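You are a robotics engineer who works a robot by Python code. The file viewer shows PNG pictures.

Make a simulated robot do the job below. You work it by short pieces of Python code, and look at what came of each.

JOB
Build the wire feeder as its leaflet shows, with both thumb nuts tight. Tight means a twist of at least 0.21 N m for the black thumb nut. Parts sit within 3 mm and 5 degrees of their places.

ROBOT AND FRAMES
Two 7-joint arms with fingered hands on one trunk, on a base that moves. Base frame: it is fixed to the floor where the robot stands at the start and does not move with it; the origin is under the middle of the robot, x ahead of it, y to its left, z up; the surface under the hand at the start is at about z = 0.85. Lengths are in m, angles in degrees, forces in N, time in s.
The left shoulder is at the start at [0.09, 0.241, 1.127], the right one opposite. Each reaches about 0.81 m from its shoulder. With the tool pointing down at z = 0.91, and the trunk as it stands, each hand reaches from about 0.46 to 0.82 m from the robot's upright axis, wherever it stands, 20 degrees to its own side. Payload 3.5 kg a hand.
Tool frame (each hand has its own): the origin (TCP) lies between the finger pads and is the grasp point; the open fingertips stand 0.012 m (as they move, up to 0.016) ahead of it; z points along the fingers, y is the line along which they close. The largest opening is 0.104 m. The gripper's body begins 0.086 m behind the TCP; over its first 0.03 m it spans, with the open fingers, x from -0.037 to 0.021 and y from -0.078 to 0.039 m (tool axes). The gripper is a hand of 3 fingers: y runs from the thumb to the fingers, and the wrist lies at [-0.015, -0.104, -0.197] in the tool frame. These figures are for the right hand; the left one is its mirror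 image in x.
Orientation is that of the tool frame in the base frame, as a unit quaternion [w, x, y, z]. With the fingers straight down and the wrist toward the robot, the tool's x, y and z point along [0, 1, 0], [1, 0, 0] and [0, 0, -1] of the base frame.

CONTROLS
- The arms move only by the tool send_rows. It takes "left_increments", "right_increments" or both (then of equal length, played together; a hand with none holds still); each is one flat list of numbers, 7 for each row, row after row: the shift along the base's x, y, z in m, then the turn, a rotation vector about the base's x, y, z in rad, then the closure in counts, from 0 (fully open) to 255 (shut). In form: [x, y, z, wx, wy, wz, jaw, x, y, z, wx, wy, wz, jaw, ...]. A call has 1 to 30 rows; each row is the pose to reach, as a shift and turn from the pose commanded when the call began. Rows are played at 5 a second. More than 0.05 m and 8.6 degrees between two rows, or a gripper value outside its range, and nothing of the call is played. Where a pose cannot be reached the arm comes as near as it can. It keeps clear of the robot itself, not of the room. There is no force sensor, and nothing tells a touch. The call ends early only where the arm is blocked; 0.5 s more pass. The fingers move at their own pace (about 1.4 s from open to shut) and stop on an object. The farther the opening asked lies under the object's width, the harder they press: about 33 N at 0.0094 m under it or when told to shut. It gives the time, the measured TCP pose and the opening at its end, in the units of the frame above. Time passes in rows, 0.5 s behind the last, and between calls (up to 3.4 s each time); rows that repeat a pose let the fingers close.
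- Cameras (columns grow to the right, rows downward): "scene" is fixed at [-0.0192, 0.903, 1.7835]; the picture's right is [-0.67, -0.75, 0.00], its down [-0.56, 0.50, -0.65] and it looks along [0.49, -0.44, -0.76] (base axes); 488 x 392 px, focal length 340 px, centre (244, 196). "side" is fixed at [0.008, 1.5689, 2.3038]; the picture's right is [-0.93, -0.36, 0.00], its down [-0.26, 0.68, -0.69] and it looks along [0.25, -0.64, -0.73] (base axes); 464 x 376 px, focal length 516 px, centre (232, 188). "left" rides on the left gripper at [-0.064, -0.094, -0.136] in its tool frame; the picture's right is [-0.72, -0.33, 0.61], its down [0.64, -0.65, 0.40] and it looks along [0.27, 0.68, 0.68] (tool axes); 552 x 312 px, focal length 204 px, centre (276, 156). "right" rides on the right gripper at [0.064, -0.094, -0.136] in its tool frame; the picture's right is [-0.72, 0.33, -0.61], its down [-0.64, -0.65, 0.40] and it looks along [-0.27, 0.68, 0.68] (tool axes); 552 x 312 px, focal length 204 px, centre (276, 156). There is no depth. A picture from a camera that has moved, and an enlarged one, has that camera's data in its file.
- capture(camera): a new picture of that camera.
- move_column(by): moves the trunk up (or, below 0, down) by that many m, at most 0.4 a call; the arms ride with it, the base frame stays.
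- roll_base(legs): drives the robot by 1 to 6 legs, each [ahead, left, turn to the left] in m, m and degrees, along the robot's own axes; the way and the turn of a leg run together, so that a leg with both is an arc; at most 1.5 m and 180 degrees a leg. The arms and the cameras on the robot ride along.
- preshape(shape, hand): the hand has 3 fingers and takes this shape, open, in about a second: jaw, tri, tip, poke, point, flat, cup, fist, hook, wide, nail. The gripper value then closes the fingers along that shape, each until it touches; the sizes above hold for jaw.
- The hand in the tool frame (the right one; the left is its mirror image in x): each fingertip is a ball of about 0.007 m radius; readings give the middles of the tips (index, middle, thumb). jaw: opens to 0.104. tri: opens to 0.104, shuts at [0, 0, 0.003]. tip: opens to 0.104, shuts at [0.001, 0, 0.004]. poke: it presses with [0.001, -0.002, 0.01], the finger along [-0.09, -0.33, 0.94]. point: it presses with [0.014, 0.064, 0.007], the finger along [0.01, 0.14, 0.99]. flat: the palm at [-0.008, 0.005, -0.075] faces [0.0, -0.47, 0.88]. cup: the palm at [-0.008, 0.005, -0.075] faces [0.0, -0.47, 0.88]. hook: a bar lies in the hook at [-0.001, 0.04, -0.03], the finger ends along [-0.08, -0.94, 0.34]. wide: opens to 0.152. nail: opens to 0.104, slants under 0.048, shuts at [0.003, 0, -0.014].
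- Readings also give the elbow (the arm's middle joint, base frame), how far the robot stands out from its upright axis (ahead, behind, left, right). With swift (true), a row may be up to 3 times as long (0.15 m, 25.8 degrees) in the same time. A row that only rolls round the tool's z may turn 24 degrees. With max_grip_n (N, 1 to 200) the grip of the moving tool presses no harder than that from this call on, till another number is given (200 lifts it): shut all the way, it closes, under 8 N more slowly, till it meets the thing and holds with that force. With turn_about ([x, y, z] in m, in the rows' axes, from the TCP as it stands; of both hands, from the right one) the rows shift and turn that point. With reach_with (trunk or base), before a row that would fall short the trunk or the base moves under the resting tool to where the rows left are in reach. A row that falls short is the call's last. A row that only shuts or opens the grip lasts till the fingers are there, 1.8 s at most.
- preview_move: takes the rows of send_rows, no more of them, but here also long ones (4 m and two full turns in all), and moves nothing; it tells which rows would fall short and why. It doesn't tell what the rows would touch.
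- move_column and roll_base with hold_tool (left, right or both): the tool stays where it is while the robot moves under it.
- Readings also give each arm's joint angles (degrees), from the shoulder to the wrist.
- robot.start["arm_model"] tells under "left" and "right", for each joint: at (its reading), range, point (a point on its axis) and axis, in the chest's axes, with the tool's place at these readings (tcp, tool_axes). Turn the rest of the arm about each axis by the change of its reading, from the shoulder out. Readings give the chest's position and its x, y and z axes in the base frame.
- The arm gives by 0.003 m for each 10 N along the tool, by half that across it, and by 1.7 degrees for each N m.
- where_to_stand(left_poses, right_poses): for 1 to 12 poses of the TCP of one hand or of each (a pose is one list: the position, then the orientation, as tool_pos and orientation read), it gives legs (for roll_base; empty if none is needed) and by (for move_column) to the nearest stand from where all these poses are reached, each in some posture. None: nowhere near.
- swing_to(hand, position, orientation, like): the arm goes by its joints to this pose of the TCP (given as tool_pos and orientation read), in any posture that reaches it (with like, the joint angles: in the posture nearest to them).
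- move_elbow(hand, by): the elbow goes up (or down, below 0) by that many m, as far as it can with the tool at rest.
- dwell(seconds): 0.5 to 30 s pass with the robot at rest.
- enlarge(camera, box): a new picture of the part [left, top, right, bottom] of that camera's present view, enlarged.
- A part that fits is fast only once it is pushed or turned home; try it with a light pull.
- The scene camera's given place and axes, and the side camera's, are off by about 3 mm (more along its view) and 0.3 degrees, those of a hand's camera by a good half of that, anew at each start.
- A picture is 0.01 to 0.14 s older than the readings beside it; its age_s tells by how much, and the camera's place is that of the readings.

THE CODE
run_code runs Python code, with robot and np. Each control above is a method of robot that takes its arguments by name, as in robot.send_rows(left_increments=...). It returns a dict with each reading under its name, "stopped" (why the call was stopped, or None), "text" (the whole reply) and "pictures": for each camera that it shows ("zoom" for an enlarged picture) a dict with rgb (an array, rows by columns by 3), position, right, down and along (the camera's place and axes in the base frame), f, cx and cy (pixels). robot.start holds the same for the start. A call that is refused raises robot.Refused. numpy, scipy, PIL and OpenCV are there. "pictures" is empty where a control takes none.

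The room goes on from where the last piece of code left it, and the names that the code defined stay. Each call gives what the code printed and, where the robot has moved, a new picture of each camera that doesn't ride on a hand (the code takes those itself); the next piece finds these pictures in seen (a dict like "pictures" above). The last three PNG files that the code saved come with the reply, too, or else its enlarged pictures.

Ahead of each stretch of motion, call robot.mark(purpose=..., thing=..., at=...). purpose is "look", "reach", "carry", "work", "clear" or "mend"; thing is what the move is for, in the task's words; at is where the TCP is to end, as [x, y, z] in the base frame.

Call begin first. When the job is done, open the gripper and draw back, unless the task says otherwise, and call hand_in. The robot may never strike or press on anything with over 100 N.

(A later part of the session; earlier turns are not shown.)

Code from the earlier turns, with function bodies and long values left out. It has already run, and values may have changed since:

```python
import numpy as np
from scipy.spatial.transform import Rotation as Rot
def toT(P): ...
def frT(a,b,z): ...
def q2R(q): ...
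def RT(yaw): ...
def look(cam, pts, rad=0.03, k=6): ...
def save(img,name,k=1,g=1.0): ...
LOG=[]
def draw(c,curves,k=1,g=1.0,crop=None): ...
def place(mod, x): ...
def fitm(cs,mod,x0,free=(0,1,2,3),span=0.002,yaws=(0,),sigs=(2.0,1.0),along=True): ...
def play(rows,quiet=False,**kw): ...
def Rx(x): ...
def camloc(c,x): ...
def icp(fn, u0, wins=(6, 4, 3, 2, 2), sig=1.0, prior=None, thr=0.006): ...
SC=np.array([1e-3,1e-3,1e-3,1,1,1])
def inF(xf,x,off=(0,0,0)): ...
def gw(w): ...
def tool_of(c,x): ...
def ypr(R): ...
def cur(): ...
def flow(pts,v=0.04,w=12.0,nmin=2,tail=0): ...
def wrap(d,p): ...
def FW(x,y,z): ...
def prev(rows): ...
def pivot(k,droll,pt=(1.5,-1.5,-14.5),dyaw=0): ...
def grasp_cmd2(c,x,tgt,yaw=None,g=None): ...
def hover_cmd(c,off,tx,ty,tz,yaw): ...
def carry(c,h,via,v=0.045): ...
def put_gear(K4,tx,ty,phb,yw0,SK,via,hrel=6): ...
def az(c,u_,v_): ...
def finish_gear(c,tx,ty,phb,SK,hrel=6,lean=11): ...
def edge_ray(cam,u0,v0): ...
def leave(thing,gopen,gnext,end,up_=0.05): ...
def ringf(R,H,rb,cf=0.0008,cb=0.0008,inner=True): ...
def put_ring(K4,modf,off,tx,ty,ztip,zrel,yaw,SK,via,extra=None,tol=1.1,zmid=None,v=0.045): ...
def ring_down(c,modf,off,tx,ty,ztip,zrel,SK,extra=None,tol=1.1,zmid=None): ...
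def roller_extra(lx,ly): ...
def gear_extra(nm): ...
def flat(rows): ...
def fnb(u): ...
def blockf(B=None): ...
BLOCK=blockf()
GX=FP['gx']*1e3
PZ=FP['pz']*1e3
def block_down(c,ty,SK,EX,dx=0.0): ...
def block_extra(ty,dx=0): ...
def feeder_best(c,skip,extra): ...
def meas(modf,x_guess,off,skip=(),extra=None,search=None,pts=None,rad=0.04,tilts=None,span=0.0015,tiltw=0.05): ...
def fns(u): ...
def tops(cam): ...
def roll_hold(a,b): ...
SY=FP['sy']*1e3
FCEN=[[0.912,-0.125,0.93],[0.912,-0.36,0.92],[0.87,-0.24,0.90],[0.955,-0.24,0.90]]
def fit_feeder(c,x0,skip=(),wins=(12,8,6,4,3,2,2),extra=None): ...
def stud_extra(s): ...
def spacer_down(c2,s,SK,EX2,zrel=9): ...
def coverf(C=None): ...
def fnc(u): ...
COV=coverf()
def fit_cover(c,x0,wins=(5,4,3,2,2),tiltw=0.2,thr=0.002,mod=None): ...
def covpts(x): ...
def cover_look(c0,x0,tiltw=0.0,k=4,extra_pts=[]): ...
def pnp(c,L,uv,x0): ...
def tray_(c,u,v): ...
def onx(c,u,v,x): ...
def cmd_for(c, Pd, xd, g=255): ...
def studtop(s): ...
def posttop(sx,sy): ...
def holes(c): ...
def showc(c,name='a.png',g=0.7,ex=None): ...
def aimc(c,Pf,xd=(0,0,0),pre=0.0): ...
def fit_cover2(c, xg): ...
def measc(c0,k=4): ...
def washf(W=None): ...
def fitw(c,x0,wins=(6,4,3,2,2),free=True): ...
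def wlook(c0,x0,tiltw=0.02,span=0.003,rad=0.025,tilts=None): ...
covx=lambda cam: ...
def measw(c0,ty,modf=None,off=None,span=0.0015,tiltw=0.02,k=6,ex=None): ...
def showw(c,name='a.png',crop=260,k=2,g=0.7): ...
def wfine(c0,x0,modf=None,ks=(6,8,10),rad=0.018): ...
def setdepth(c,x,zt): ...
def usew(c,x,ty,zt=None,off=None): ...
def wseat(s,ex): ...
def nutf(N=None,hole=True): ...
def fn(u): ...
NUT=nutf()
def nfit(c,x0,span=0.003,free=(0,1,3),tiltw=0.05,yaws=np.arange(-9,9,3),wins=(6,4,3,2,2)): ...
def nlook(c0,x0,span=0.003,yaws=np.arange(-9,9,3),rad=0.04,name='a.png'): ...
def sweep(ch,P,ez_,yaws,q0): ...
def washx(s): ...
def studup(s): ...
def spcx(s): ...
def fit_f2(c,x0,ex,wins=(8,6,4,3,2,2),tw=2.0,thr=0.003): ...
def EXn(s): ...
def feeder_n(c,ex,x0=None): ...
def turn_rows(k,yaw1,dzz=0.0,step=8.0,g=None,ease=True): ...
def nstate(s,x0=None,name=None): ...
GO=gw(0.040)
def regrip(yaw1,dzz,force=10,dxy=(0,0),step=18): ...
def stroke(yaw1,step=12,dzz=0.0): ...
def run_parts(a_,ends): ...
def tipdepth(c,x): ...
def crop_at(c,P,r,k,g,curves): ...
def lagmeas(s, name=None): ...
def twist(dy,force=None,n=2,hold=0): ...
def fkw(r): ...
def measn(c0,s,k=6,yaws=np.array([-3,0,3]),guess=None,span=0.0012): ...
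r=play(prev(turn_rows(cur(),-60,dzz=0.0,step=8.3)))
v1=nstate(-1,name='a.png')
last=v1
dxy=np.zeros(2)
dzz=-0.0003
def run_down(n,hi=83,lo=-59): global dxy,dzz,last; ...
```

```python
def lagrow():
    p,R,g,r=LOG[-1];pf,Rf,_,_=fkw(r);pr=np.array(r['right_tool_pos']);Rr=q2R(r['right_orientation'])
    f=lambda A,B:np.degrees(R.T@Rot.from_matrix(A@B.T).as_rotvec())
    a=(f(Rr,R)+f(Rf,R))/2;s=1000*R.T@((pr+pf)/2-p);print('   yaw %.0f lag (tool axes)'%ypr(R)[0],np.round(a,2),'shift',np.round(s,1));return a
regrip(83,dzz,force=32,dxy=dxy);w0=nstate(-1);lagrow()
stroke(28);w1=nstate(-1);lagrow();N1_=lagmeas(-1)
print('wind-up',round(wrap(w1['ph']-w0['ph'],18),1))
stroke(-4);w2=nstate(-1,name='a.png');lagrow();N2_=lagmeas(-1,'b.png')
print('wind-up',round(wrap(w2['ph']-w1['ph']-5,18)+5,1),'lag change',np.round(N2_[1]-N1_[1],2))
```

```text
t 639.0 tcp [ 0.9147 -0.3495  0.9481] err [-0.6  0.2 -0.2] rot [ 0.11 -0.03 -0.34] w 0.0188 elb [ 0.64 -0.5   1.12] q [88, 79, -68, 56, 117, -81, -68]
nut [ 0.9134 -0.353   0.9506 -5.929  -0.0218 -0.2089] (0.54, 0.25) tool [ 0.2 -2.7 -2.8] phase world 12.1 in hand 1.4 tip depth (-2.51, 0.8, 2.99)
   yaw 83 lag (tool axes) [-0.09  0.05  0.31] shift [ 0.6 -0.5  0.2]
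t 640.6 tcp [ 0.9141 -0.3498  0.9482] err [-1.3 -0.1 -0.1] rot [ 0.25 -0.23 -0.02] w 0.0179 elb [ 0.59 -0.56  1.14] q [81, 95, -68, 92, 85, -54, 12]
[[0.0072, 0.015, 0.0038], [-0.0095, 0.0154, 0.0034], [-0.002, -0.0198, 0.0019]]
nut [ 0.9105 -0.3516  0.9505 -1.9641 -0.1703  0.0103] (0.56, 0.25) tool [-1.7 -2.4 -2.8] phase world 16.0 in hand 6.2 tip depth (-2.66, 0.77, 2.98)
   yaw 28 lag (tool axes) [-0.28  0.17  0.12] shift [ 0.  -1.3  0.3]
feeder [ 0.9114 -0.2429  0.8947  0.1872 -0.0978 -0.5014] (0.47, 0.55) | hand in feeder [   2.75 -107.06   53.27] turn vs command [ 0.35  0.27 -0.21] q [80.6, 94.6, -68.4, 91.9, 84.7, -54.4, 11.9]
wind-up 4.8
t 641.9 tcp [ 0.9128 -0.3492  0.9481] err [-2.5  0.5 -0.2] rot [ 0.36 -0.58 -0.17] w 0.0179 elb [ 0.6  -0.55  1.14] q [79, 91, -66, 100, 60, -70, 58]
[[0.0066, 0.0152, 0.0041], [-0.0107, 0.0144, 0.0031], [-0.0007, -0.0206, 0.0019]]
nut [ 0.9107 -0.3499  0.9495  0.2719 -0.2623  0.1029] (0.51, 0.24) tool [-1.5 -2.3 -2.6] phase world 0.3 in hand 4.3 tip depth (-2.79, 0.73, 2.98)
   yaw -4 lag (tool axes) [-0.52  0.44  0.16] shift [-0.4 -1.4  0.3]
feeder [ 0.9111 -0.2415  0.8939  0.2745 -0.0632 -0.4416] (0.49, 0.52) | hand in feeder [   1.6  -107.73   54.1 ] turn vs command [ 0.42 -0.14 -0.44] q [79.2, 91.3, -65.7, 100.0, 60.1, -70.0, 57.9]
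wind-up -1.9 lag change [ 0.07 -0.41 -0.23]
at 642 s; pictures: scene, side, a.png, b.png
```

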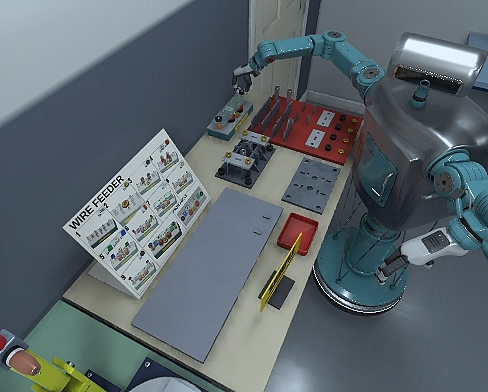

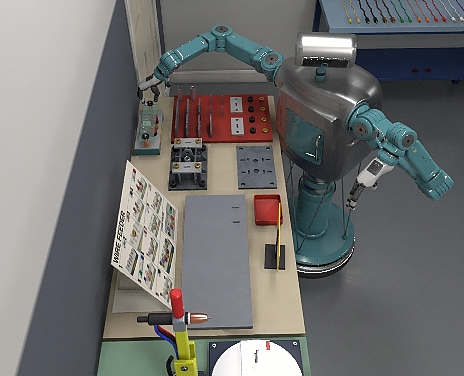

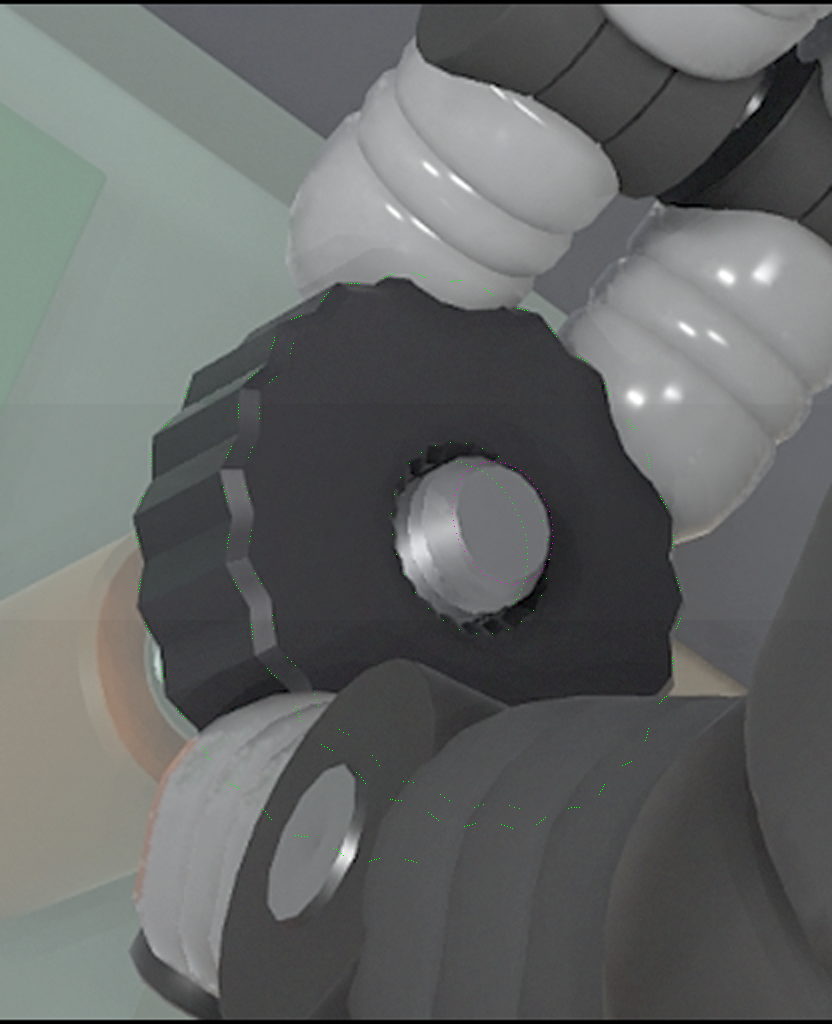

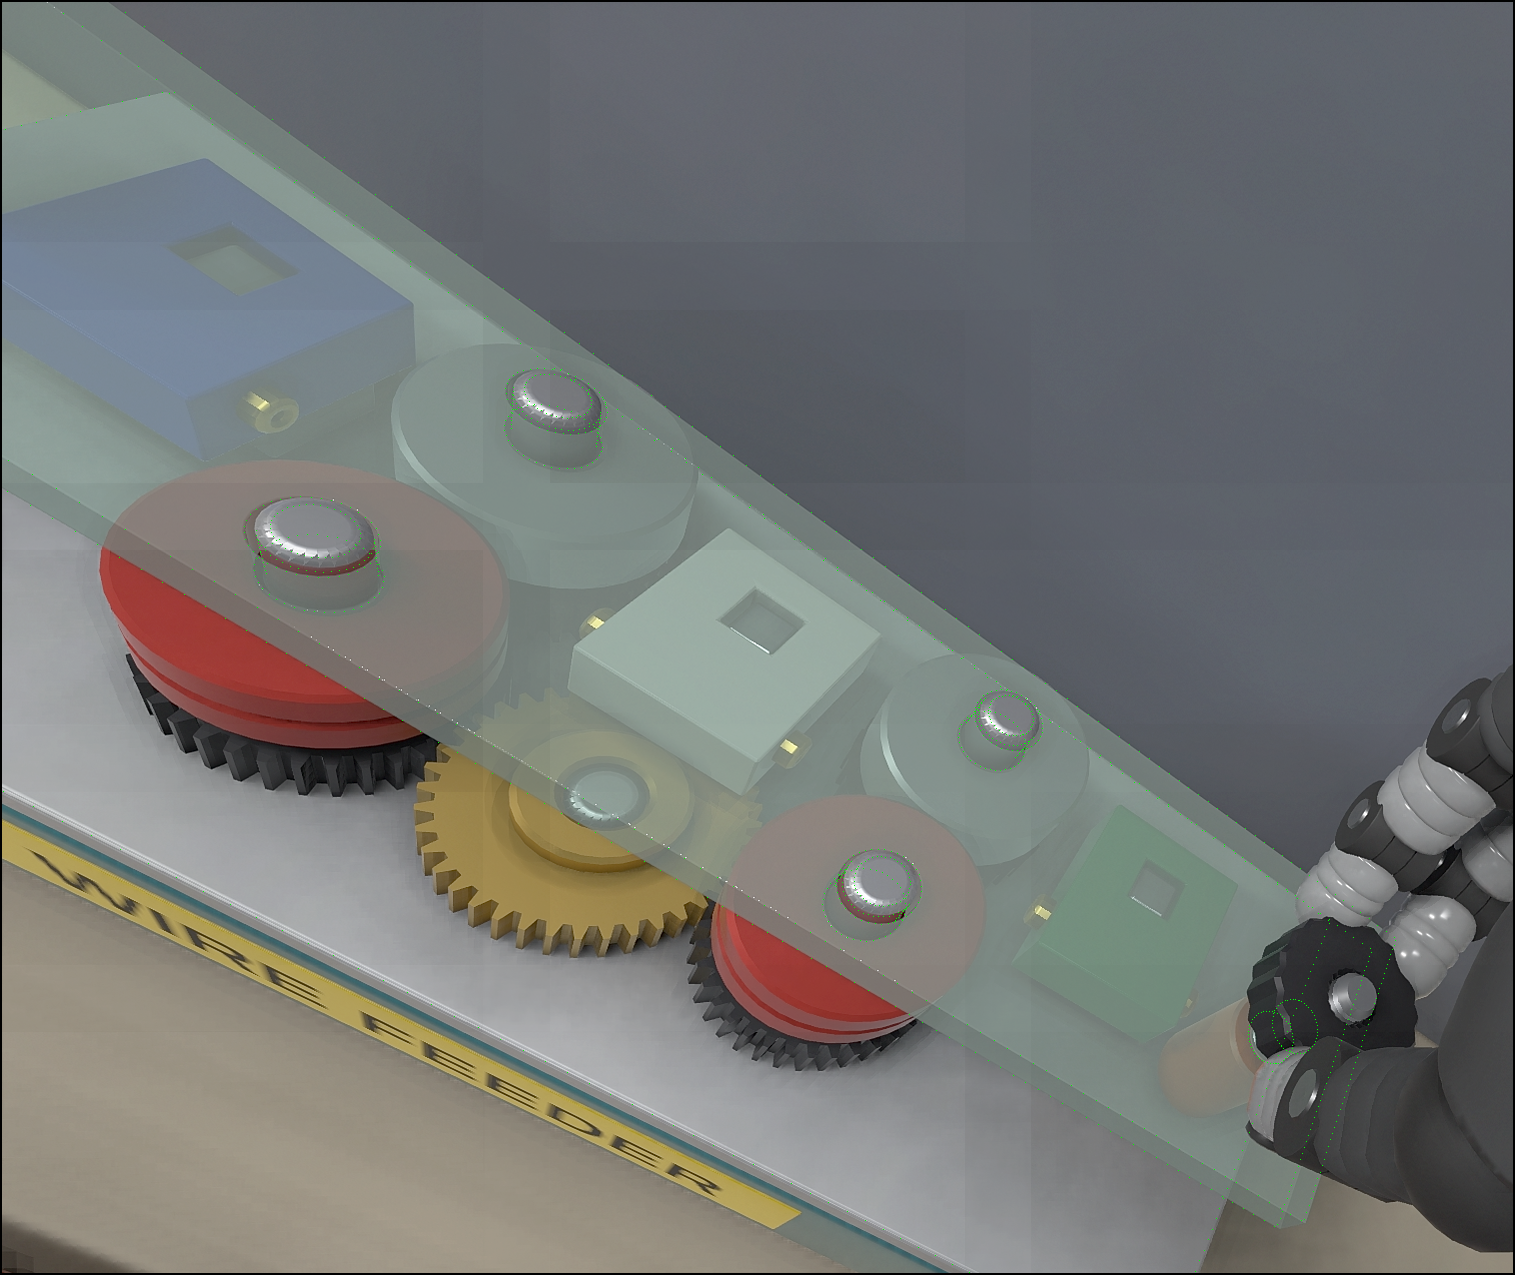

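```python
wp=w2
for i in range(3):
    twist(18,n=3);w=nstate(-1,name='a.png');la=lagrow();N_=lagmeas(-1)
    wu=wrap(w['ph']-wp['ph']-5,18)+5;wp=w
    print('   wind-up step',round(wu,1),'lag change by camera',np.round(N_[1]-N2_[1],2))
    if la[2]<-0.5: break
```

```text
t 642.9 tcp [ 0.915  -0.3487  0.9475] err [-0.4  1.  -0.8] rot [ 0.63 -0.61  0.17] w 0.0173 elb [ 0.62 -0.53  1.12] q [79, 86, -64, 100, 53, -84, 76]
[[0.0066, 0.0152, 0.0041], [-0.0103, 0.0162, 0.0037], [-0.0044, -0.0186, 0.0018]]
nut [  0.9105  -0.3501   0.9514 -10.7458  -0.0893   0.0779] (0.55, 0.24) tool [-2.6 -2.2 -2.6] phase world 7.3 in hand 11.1 tip depth (-2.84, 0.77, 2.98)
   yaw -22 lag (tool axes) [-0.35  0.83 -0.17] shift [ 0.3 -0.7  1.2]
feeder [ 0.9112 -0.2419  0.8964 -0.0329 -0.1096 -0.4577] (0.47, 0.53) | hand in feeder [   4.28 -106.87   50.89] turn vs command [ 0.74 -0.15  0.2 ] q [79.3, 86.2, -64.1, 99.5, 53.4, -83.5, 75.6]
   wind-up step 6.8 lag change by camera [ 0.31 -0.    0.64]
t 643.9 tcp [ 0.9154 -0.3496  0.9474] err [ 0.1  0.1 -0.9] rot [ 0.36 -0.5  -0.06] w 0.0173 elb [ 0.64 -0.5   1.12] q [83, 80, -67, 95, 50, -97, 90]
[[0.0086, 0.0141, 0.004], [-0.0103, 0.0162, 0.0037], [-0.0054, -0.0185, 0.0016]]
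nut [ 0.911  -0.3495  0.9487 -7.8085 -0.0634  0.1252] (0.51, 0.24) tool [-2.7 -2.2 -2.6] phase world 10.2 in hand 14.2 tip depth (-2.87, 0.9, 2.99)
   yaw -40 lag (tool axes) [-0.15  0.6   0.03] shift [0.  0.1 0.8]
feeder [ 0.9114 -0.2414  0.8936  0.1113  0.0074 -0.8047] (0.48, 0.53) | hand in feeder [   4.61 -108.26   53.71] turn vs command [ 0.35  0.3  -0.17] q [83.3, 79.5, -66.7, 94.9, 49.9, -97.0, 90.2]
   wind-up step 3.1 lag change by camera [-0.07  0.45  0.27]
t 645.1 tcp [ 0.9155 -0.3503  0.9483] err [ 0.2 -0.6  0. ] rot [-0.17 -0.7   0.37] w 0.0165 elb [ 0.66 -0.47  1.11] q [84, 73, -66, 88, 48, -109, 102]
[[0.0097, 0.0148, 0.0044], [-0.0103, 0.0162, 0.0037], [-0.0038, -0.0185, 0.0024]]
nut [ 0.9108 -0.3479  0.9498 -6.7297 -0.1626  0.2918] (0.54, 0.25) tool [-2.3 -2.1 -2.6] phase world 11.3 in hand 14.9 tip depth (-2.94, 0.85, 2.99)
   yaw -58 lag (tool axes) [-0.52  0.53 -0.34] shift [-0.4  1.1  0.1]
feeder [ 0.9108 -0.2398  0.8952  0.1288  0.0248 -0.7856] (0.51, 0.48) | hand in feeder [   5.18 -110.53   53.06] turn vs command [-0.19  0.08  0.24] q [84.1, 72.8, -65.6, 87.8, 47.6, -108.6, 102.4]
   wind-up step 0.7 lag change by camera [-0.62  0.23  0.69]
at 645 s; pictures: scene, side, a.png
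```

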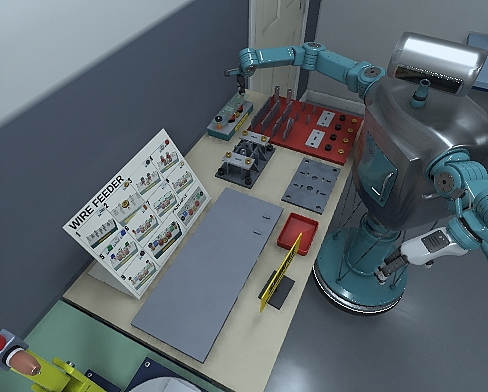

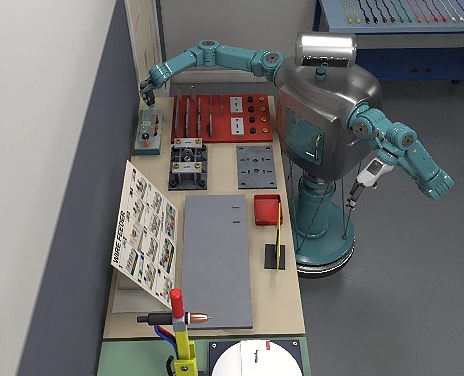

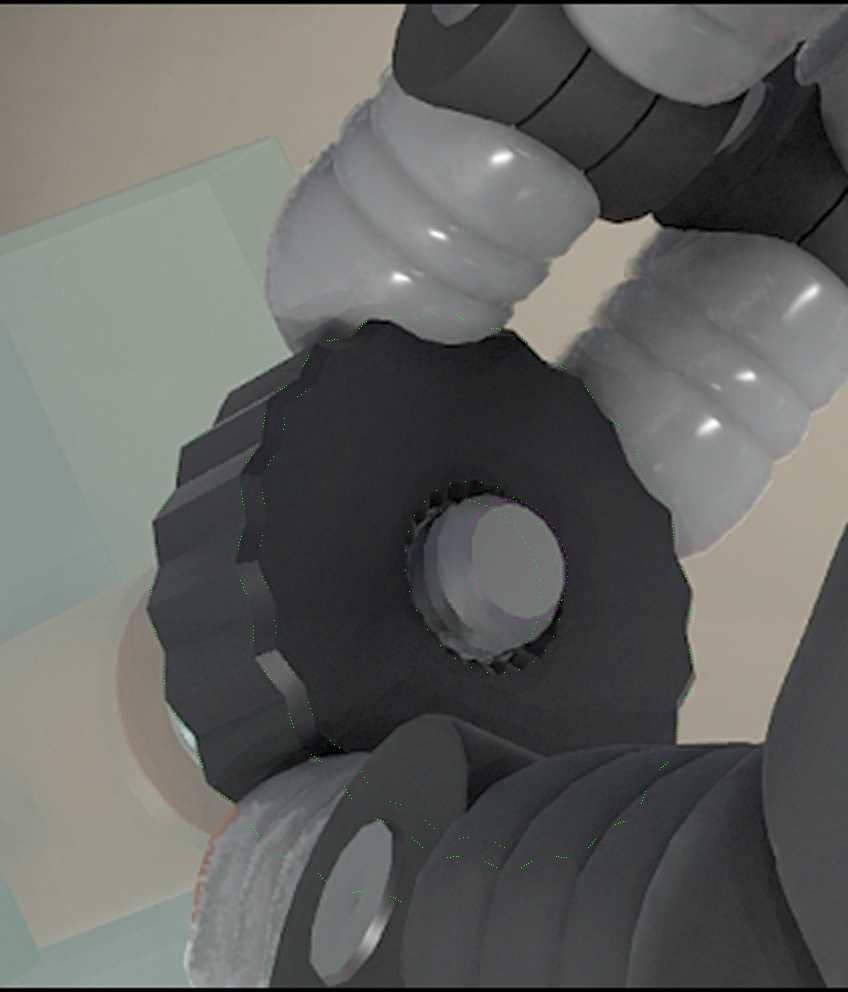

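```python
NL_=N_;la0=la
k=cur();r=play([(frT(*k[:3]),RT(k[3]),GO)])
w5=nstate(-1,name='a.png');la1=lagrow();NU_=lagmeas(-1)
print('spring-back: camera',np.round(NL_[1]-NU_[1],2),'readings',np.round(la1-la0,2),'nut back',round(wrap(w5['xg'][3]-wp['xg'][3],18),1))
```

```text
t 646.5 tcp [ 0.9127 -0.35    0.9476] err [-2.6 -0.3 -0.7] rot [-0.2  -0.36 -0.04] w 0.0402 elb [ 0.65 -0.47  1.11] q [84, 72, -66, 88, 48, -109, 103]
nut [ 0.912  -0.3479  0.9499 -5.6958 -0.0515  0.2159] (0.84, 0.24) tool [-0.8 -0.7 -2.9] phase world 12.3 in hand 16.5 tip depth (-2.7, 0.9, 2.98)
   yaw -58 lag (tool axes) [-0.31  0.18  0.1 ] shift [-2.1 -0.7  0.6]
feeder [ 0.912  -0.2397  0.8952  0.1063  0.1897 -0.7537] (0.54, 0.48) | hand in feeder [   1.15 -110.11   52.71] turn vs command [-0.39  0.39 -0.14] q [84.2, 72.5, -65.6, 87.5, 47.9, -109.2, 102.6]
spring-back: camera [ 0.2  -0.31  0.39] readings [ 0.21 -0.35  0.44] nut back 1.0
at 647 s; pictures: scene, side, a.png
```

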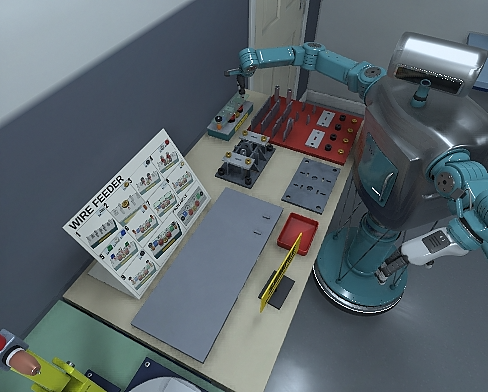

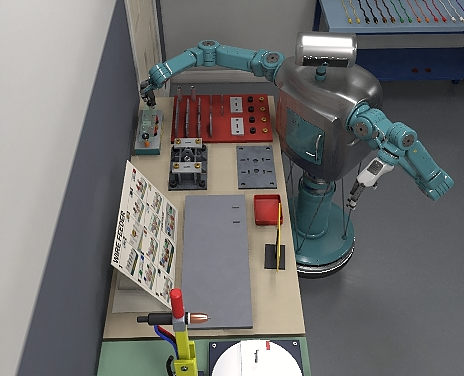

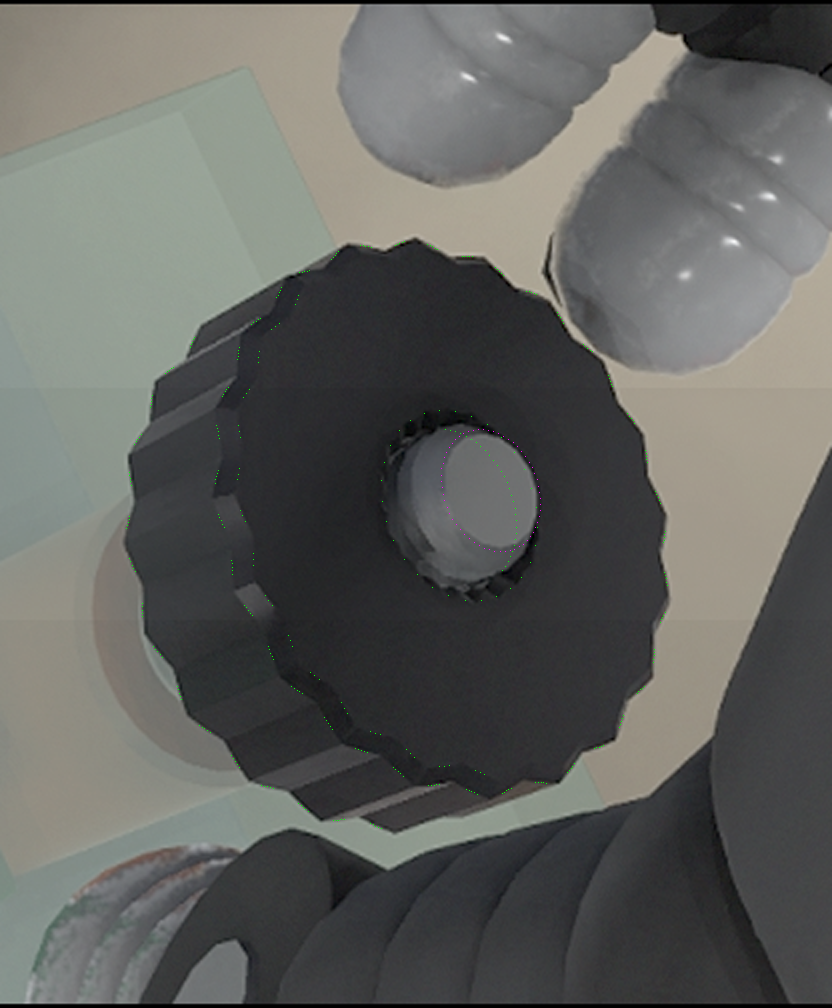

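```python
r=regrip(24,0.0002,force=32);print(r['right_fingertips'])
y0=nstate(-1);b0=lagrow();K0=lagmeas(-1);yp=y0;tot=0;wind=0
for d in (20,14):
    twist(d,n=3);y=nstate(-1,name='a.png');la=lagrow();K=lagmeas(-1)
    wu=wrap(y['ph']-yp['ph']-(12 if d==20 else 5),18)+(12 if d==20 else 5);wind+=wu;tot+=d-wu;yp=y
    print('   wind-up',round(wind,1),'nut turned',round(tot,1),'lag change by camera',np.round(K[1]-K0[1],2),'readings',np.round(b0-la,2))
```

```text
t 650.7 tcp [ 0.9127 -0.3485  0.9485] err [-2.7  1.2  0. ] rot [ 0.32  0.   -0.19] w 0.0178 elb [ 0.59 -0.56  1.14] q [76, 95, -64, 93, 81, -55, 19]
[[0.0087, 0.0152, 0.004], [-0.0074, 0.0164, 0.0046], [0.0006, -0.0186, 0.0029]]
nut [ 0.9106 -0.3521  0.9498 -5.5361 -0.1276  0.0342] (0.47, 0.24) tool [-1.9 -2.  -1.7] phase world 12.5 in hand 6.7 tip depth (-2.93, 0.73, 2.97)
   yaw 24 lag (tool axes) [-0.11  0.32  0.22] shift [ 1.8 -1.9 -0. ]
feeder [ 0.9112 -0.2438  0.8945  0.069  -0.3314 -0.4402] (0.45, 0.54) | hand in feeder [   1.77 -105.01   53.35] turn vs command [ 0.65  0.44 -0.26] q [76.1, 94.6, -64.3, 93.4, 81.1, -55.0, 18.8]
t 651.7 tcp [ 0.913  -0.3488  0.9477] err [-2.4  0.9 -0.8] rot [ 0.52 -0.33  0.26] w 0.0173 elb [ 0.6  -0.56  1.14] q [75, 93, -63, 99, 65, -64, 48]
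[[0.0095, 0.0143, 0.0045], [-0.0127, 0.016, 0.0044], [-0.0062, -0.0186, 0.0019]]
nut [ 0.9105 -0.3499  0.9498 -6.1175 -0.0267 -0.1633] (0.52, 0.24) tool [-3.3 -1.3 -2.3] phase world 11.9 in hand 7.6 tip depth (-2.91, 0.78, 2.98)
   yaw 4 lag (tool axes) [-0.36  0.48 -0.31] shift [ 1.4 -2.4  0.7]
feeder [ 0.911  -0.2416  0.8947  0.2066 -0.1818 -0.6146] (0.46, 0.55) | hand in feeder [   2.11 -107.44   52.66] turn vs command [0.7  0.28 0.05] q [75.2, 92.8, -62.6, 99.0, 65.0, -64.1, 48.0]
   wind-up 18.9 nut turned 1.1 lag change by camera [ 0.05 -0.16  0.31] readings [ 0.24 -0.16  0.53]
t 652.9 tcp [ 0.9125 -0.3509  0.9476] err [-2.8 -1.2 -0.9] rot [0.51 0.02 0.35] w 0.0161 elb [ 0.61 -0.54  1.13] q [75, 90, -61, 100, 58, -74, 64]
[[0.0122, 0.013, 0.0034], [-0.0137, 0.015, 0.0029], [-0.0063, -0.0171, 0.0022]]
nut [ 0.9111 -0.3497  0.9501 -6.9323 -0.1563 -0.0195] (0.57, 0.25) tool [-0.8 -0.4 -2.5] phase world 11.1 in hand 2.7 tip depth (-2.92, 0.78, 2.98)
   yaw -10 lag (tool axes) [ 0.08  0.49 -0.35] shift [-1.8 -2.8  1.2]
feeder [ 0.9117 -0.2415  0.8949  0.1087 -0.2517 -0.6164] (0.45, 0.57) | hand in feeder [   1.2  -109.68   52.24] turn vs command [0.77 0.63 0.24] q [75.1, 89.8, -61.3, 100.1, 58.0, -74.3, 63.7]
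   wind-up 32.0 nut turned 2.0 lag change by camera [0.11 0.19 0.51] readings [-0.2  -0.17  0.57]
at 653 s; pictures: scene, side, a.png
```

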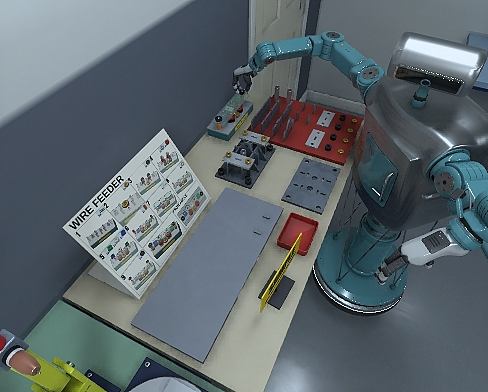

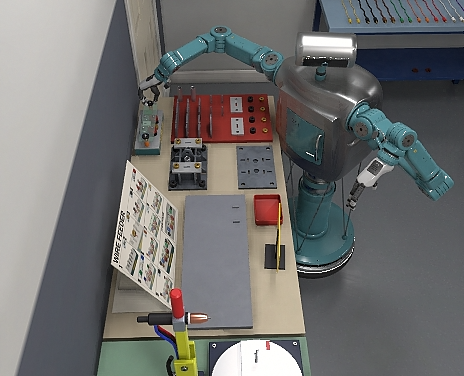

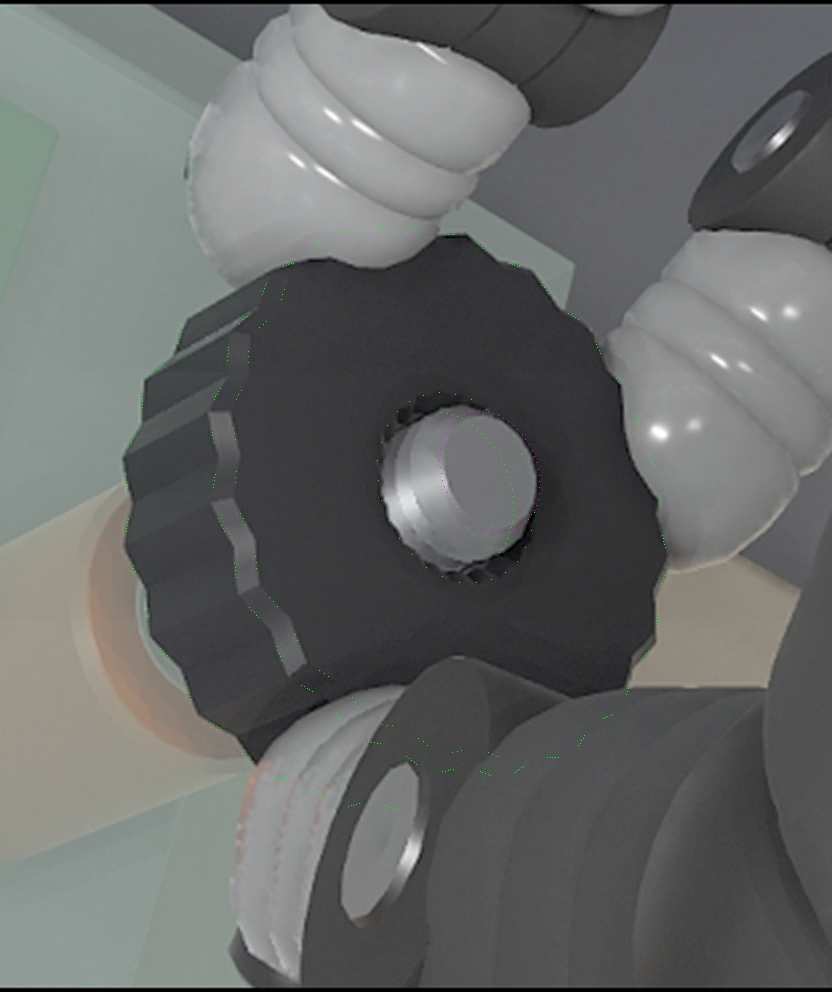

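```python
KL=K;la0=la
k=cur();r=play([(frT(*k[:3]),RT(k[3]),GO)])
y5=nstate(-1,name='a.png');la1=lagrow();KU=lagmeas(-1)
print('spring-back: camera',np.round(KL[1]-KU[1],2),'readings',np.round(la1-la0,2),'nut back',round(wrap(y5['xg'][3]-yp['xg'][3],18),1),'nut shift in tool',np.round(tool_of(y5,y5['xg'])-tool_of(yp,yp['xg']),1))
```

```text
t 654.2 tcp [ 0.9128 -0.3508  0.9495] err [-2.5 -1.1  1. ] rot [ 0.21 -0.15 -0.31] w 0.0403 elb [ 0.61 -0.54  1.13] q [75, 90, -61, 100, 58, -75, 64]
nut [ 0.9115 -0.3506  0.9501 -7.8689 -0.1327  0.1044] (0.79, 0.24) tool [-0.3 -1.4 -1.7] phase world 10.1 in hand 2.4 tip depth (-2.69, 0.72, 2.97)
   yaw -10 lag (tool axes) [-0.08  0.26  0.31] shift [-2.2 -2.  -0.3]
feeder [ 0.912  -0.2424  0.8945  0.0792 -0.2135 -0.3933] (0.47, 0.56) | hand in feeder [   0.97 -108.62   54.55] turn vs command [ 0.42  0.25 -0.39] q [75.3, 89.5, -61.2, 99.8, 57.6, -75.0, 64.0]
spring-back: camera [0.34 0.39 0.63] readings [-0.17 -0.23  0.66] nut back -0.9 nut shift in tool [ 0.5 -1.   0.8]
at 654 s; pictures: scene, side, a.png
```

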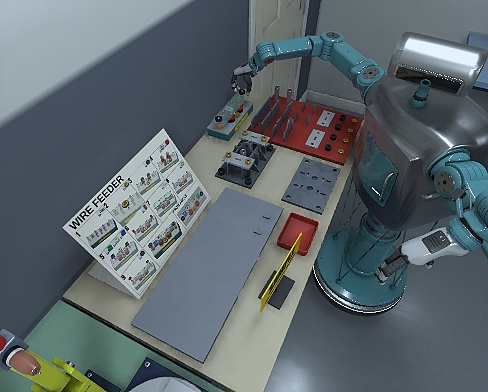

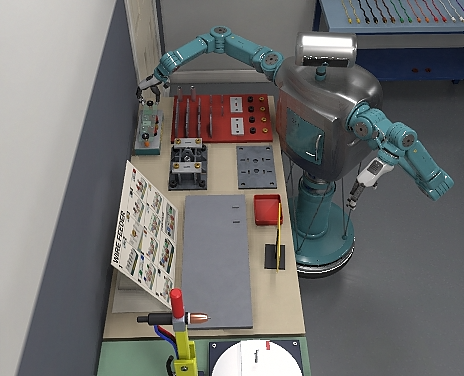

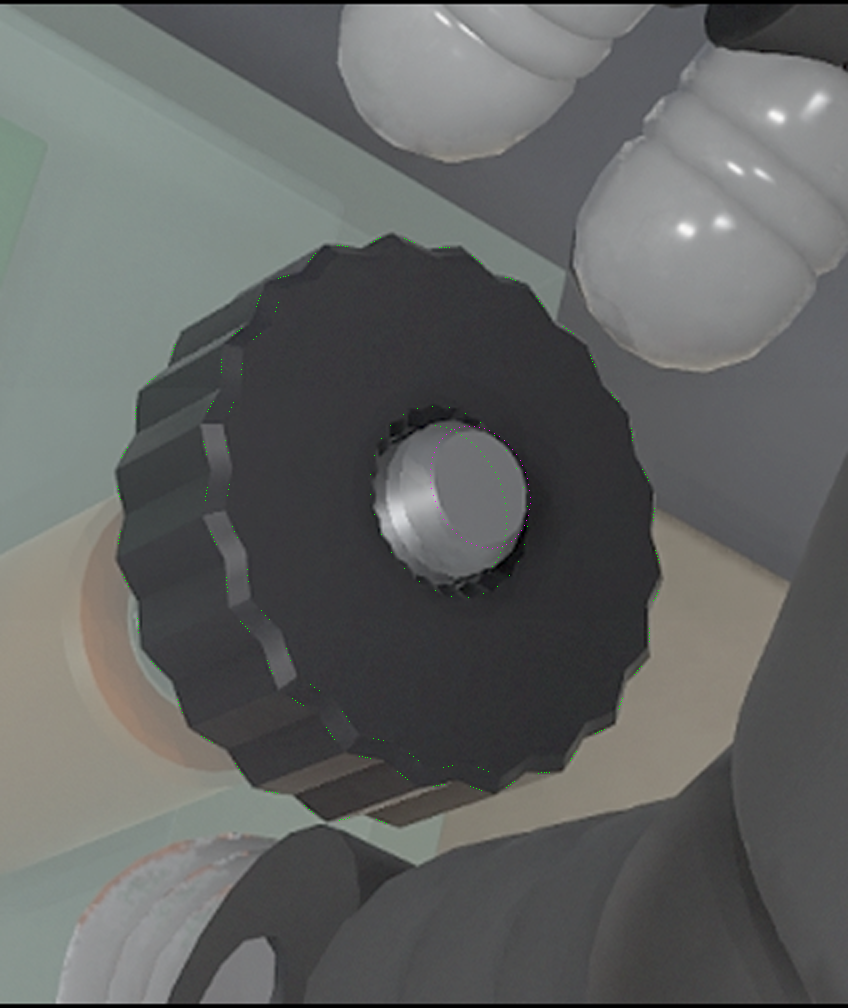

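```python
k=cur();end=(0.80,-0.27,1.05,0)
robot.mark(purpose='clear',thing='wire feeder',at=frT(*end[:3]).tolist())
play(prev(flow([(k[0],k[1],k[2]+0.035,k[3],k[4]),(0.875,-0.325,1.025,-6,gw(0.07)),(*end,0)],v=0.035,tail=2)))
cF=look('right',covpts(np.r_[FW(0,0,38),0,0,0])+FCEN+[FW(0,SY,60),FW(0,-SY,60),FW(-50,125,-40),FW(-50,-125,-40)],0.02,k=6)
save(cF['rgb'],'a.png',1,0.8)
s0_=robot.start['pictures']['scene']['rgb'];s1_=robot.capture(camera='scene')['pictures']['scene']['rgb']
d0_=robot.start['pictures']['side']['rgb'];d1_=robot.capture(camera='side')['pictures']['side']['rgb']
save(np.hstack([s0_,s1_]),'b.png',2);save(np.hstack([d0_,d1_]),'c.png',2)
```

```text
t 656.9 tcp [ 0.7983 -0.2705  1.0486] err [-1.7 -0.5 -1.4] rot [ 0.13  0.22 -0.38] w 0.0984 elb [ 0.62 -0.53  1.14] q [84, 86, -48, 123, 67, -101, 68]
at 657 s; pictures: scene, side, a.png, b.png, c.png
```

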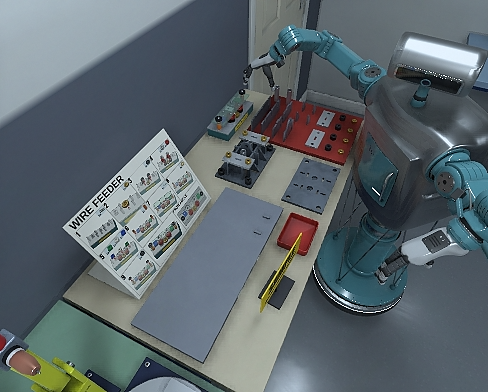

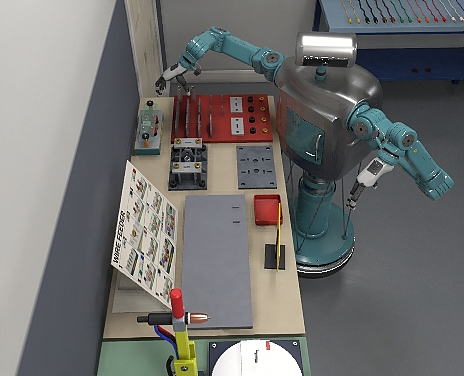

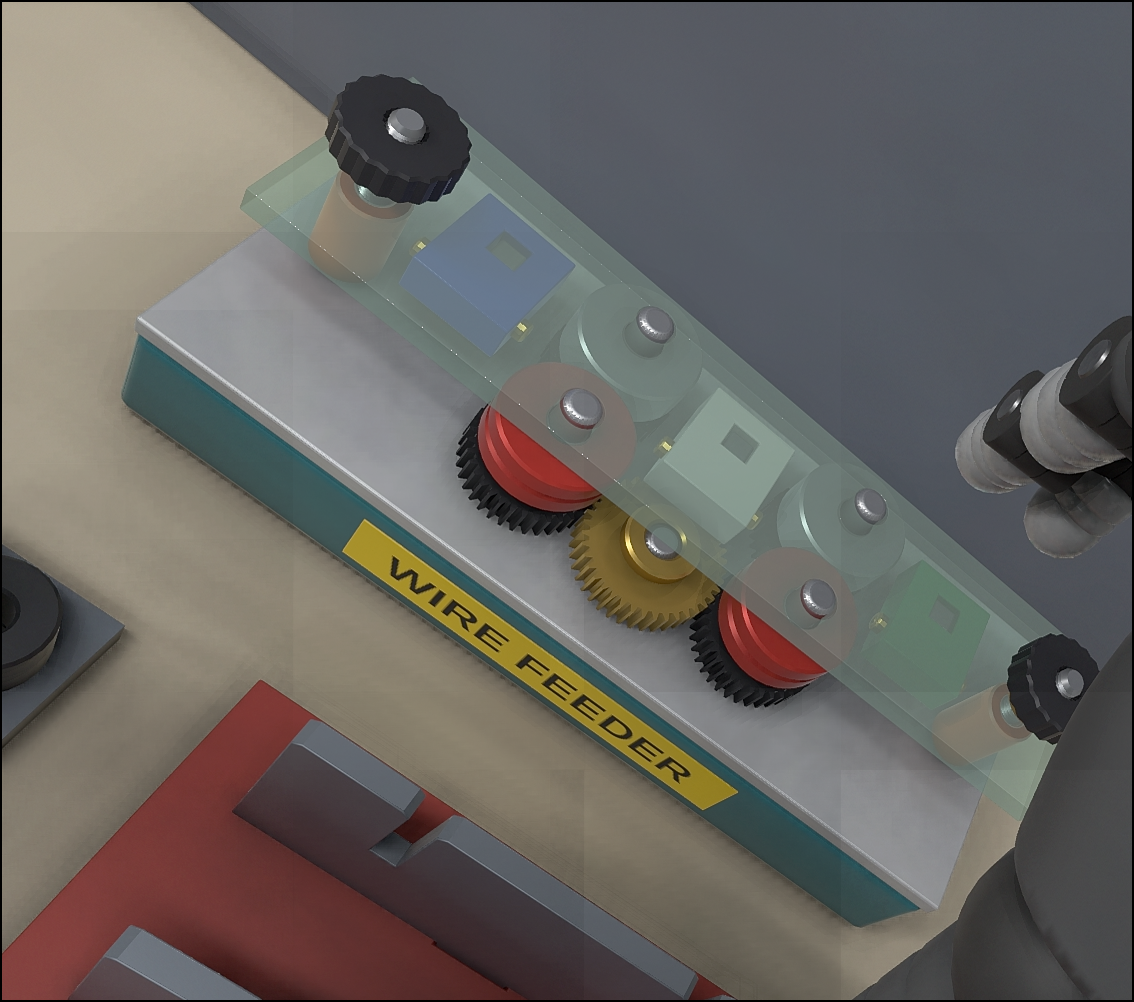

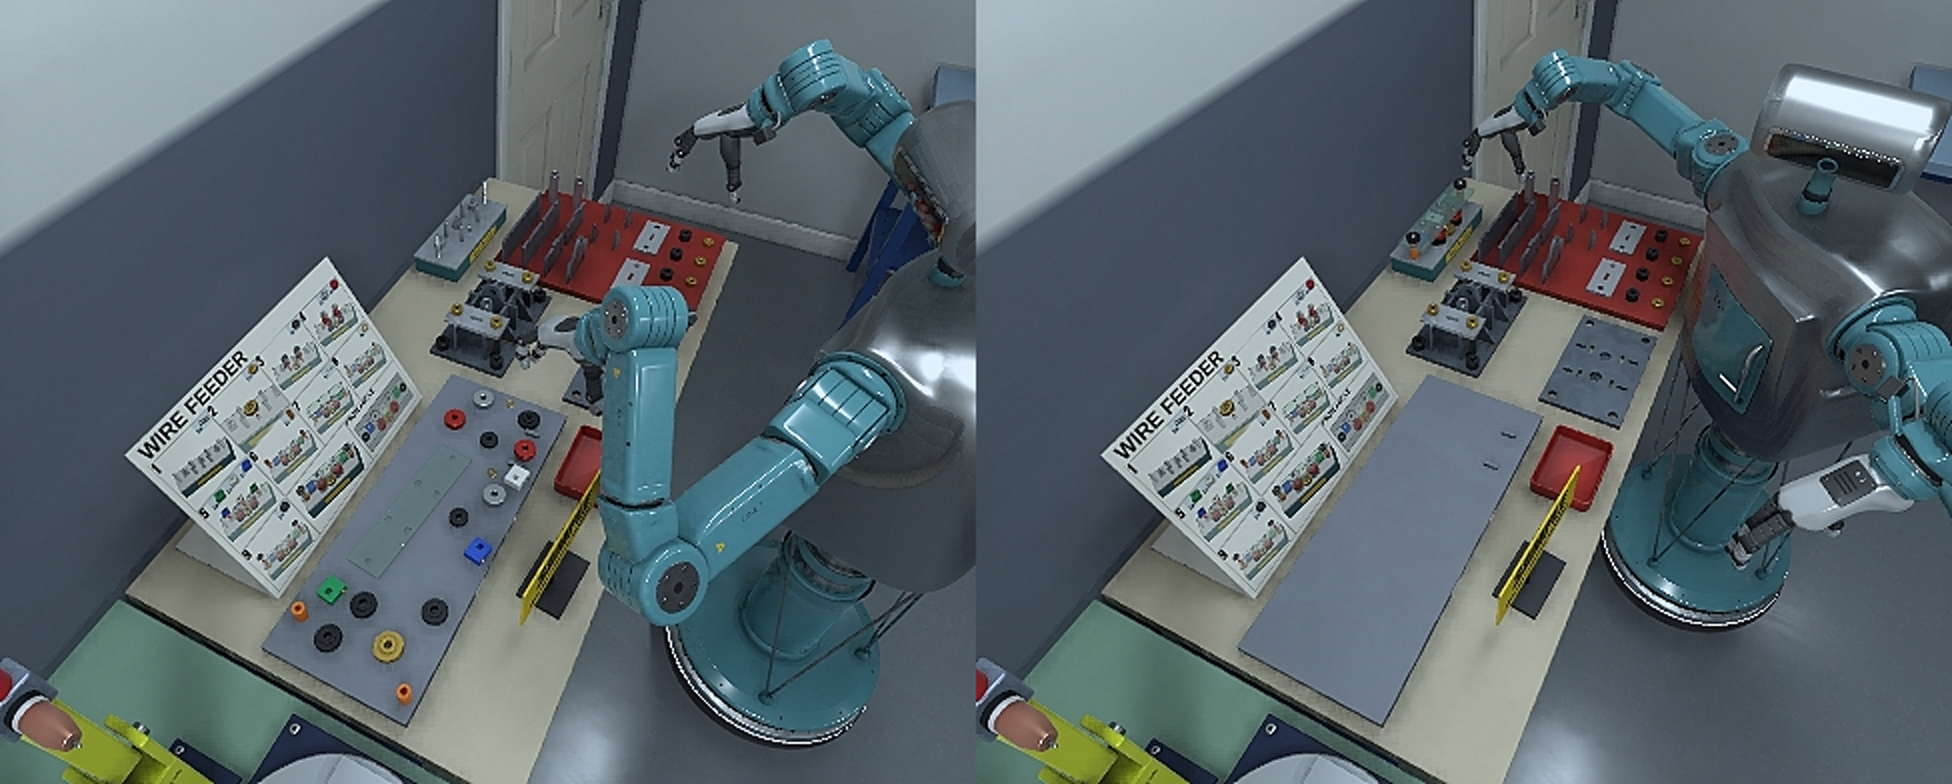

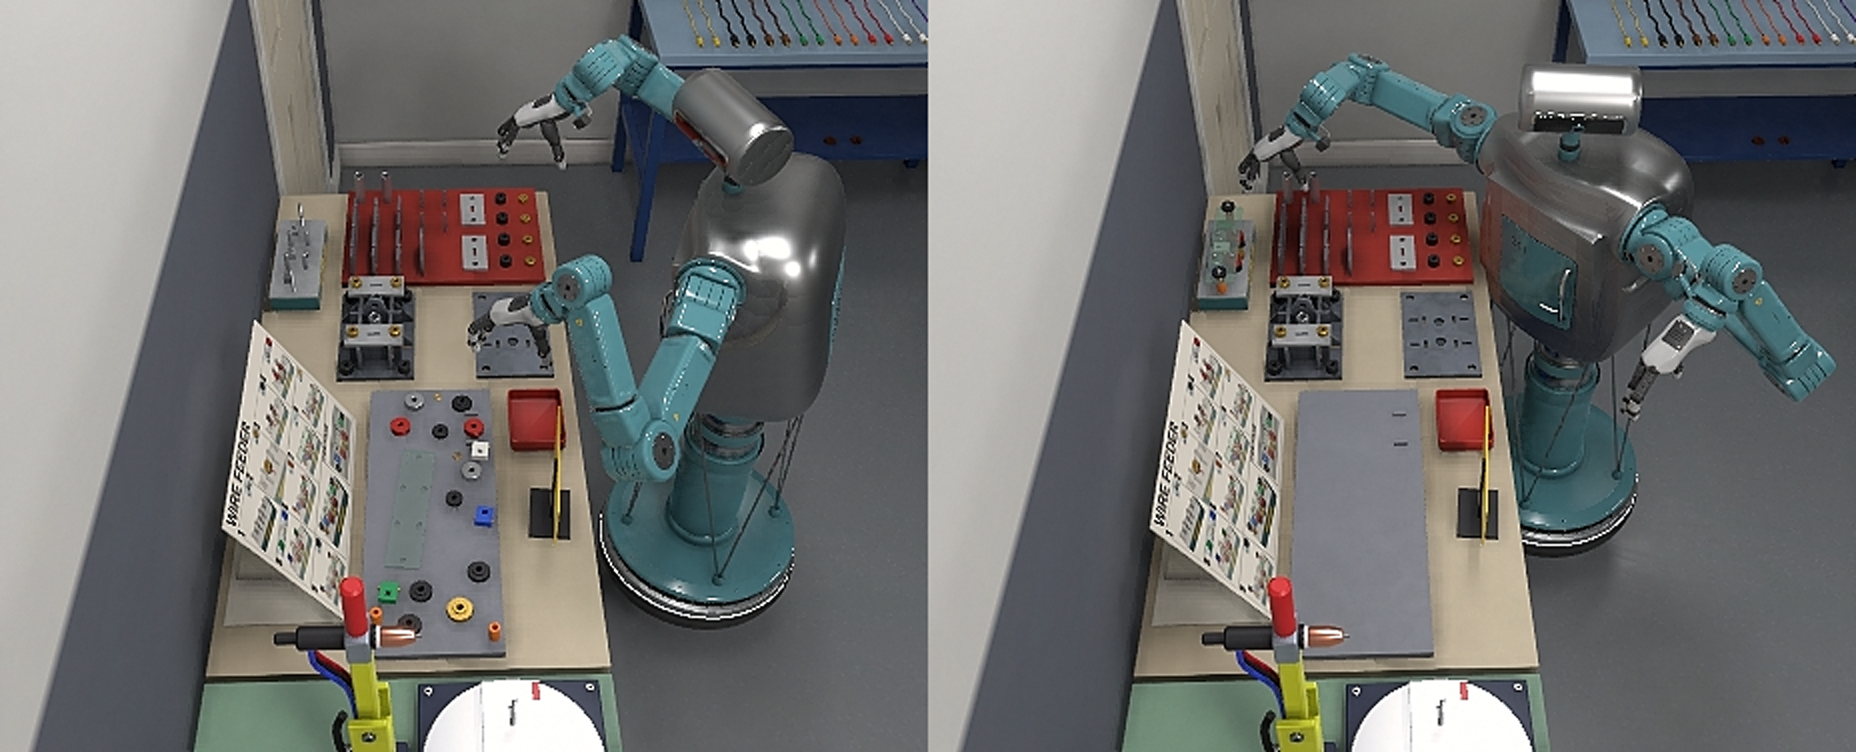

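```python
ex=[tops,lambda cam: place(COV,[-0.0005,-0.0002,0.0377,-0.1,0,0]),gear_extra('gold')]
xf,qf=feeder_n(cF,ex);print('feeder',np.round(xf,4),qf)
def at(loc): return np.r_[xf[:3]+Rx(xf)@(np.array(loc[:3])/1e3),loc[3]+xf[3],xf[4],xf[5]]
cv=[]
x,ql=fit_cover(cF,at((-0.5,-0.2,37.7,0)),wins=(3,2,2),tiltw=0);print('cover',np.round(inF(xf,x),1),ql);cv.append(place(COV,x)[0])
for nm,ty in (('blue',77.5),('white',0),('green',-77.5)):
    x0=at((GX,ty,PZ+12.5,0));m=BLOCK(camloc(cF,x0));x1,s=fitm(cF,m,x0,span=0.0015,yaws=(-3,-1.5,0,1.5,3),free=(0,1,3))
    v,ql=icp(lambda v:[(cF,*place(m,x1+v*SC))],np.zeros(6),(3,2,2),prior=lambda v:np.r_[v[:2]*0.05,v[2]*2,v[3]*0.05,v[4:]*1],thr=0.002);x=x1+v*SC
    print(nm,np.round(inF(xf,x)-[GX,ty,PZ+12.5,0,0,0],1),ql);cv.append(place(m,x)[0])
for nm,ty in (('left nut',SY),('right nut',-SY)):
    x,ql=nfit(cF,at((0,ty,54.7,0)),span=0.001,tiltw=0.3);print(nm,np.round(inF(xf,x)-[0,ty,0,0,0,0],1),'phase',round(x[3]%18,1),ql,tipdepth(cF,x));cv.append(place(NUT(camloc(cF,x)),x)[0])
save(draw(cF,cv,1,0.8),'a.png')
```

```text
feeder [ 0.9129 -0.2436  0.8949  0.291  -0.0899 -0.4623] (0.45, 0.57)
cover [-0.7 -0.1 37.7 -0.3 -0.3  0.2] (0.56, 0.5)
blue [-0.8  0.2  1.8  0.   0.   0.2] (0.85, 0.21)
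white [-0.2  0.3  0.5  0.  -0.  -0. ] (0.84, 0.22)
green [-1.1  0.3  1.3  0.5 -0.4  0.1] (0.89, 0.17)
left nut [-0.6 -0.2 55.1  3.3 -0.1  0.3] phase 3.5 (0.86, 0.24) (-2.69, 0.82, 2.99)
right nut [-1.3  0.8 55.8 -8.2 -0.2  0.4] phase 10.1 (0.62, 0.24) (2.26, 0.53, 2.93)
at 657 s; pictures: a.png
```

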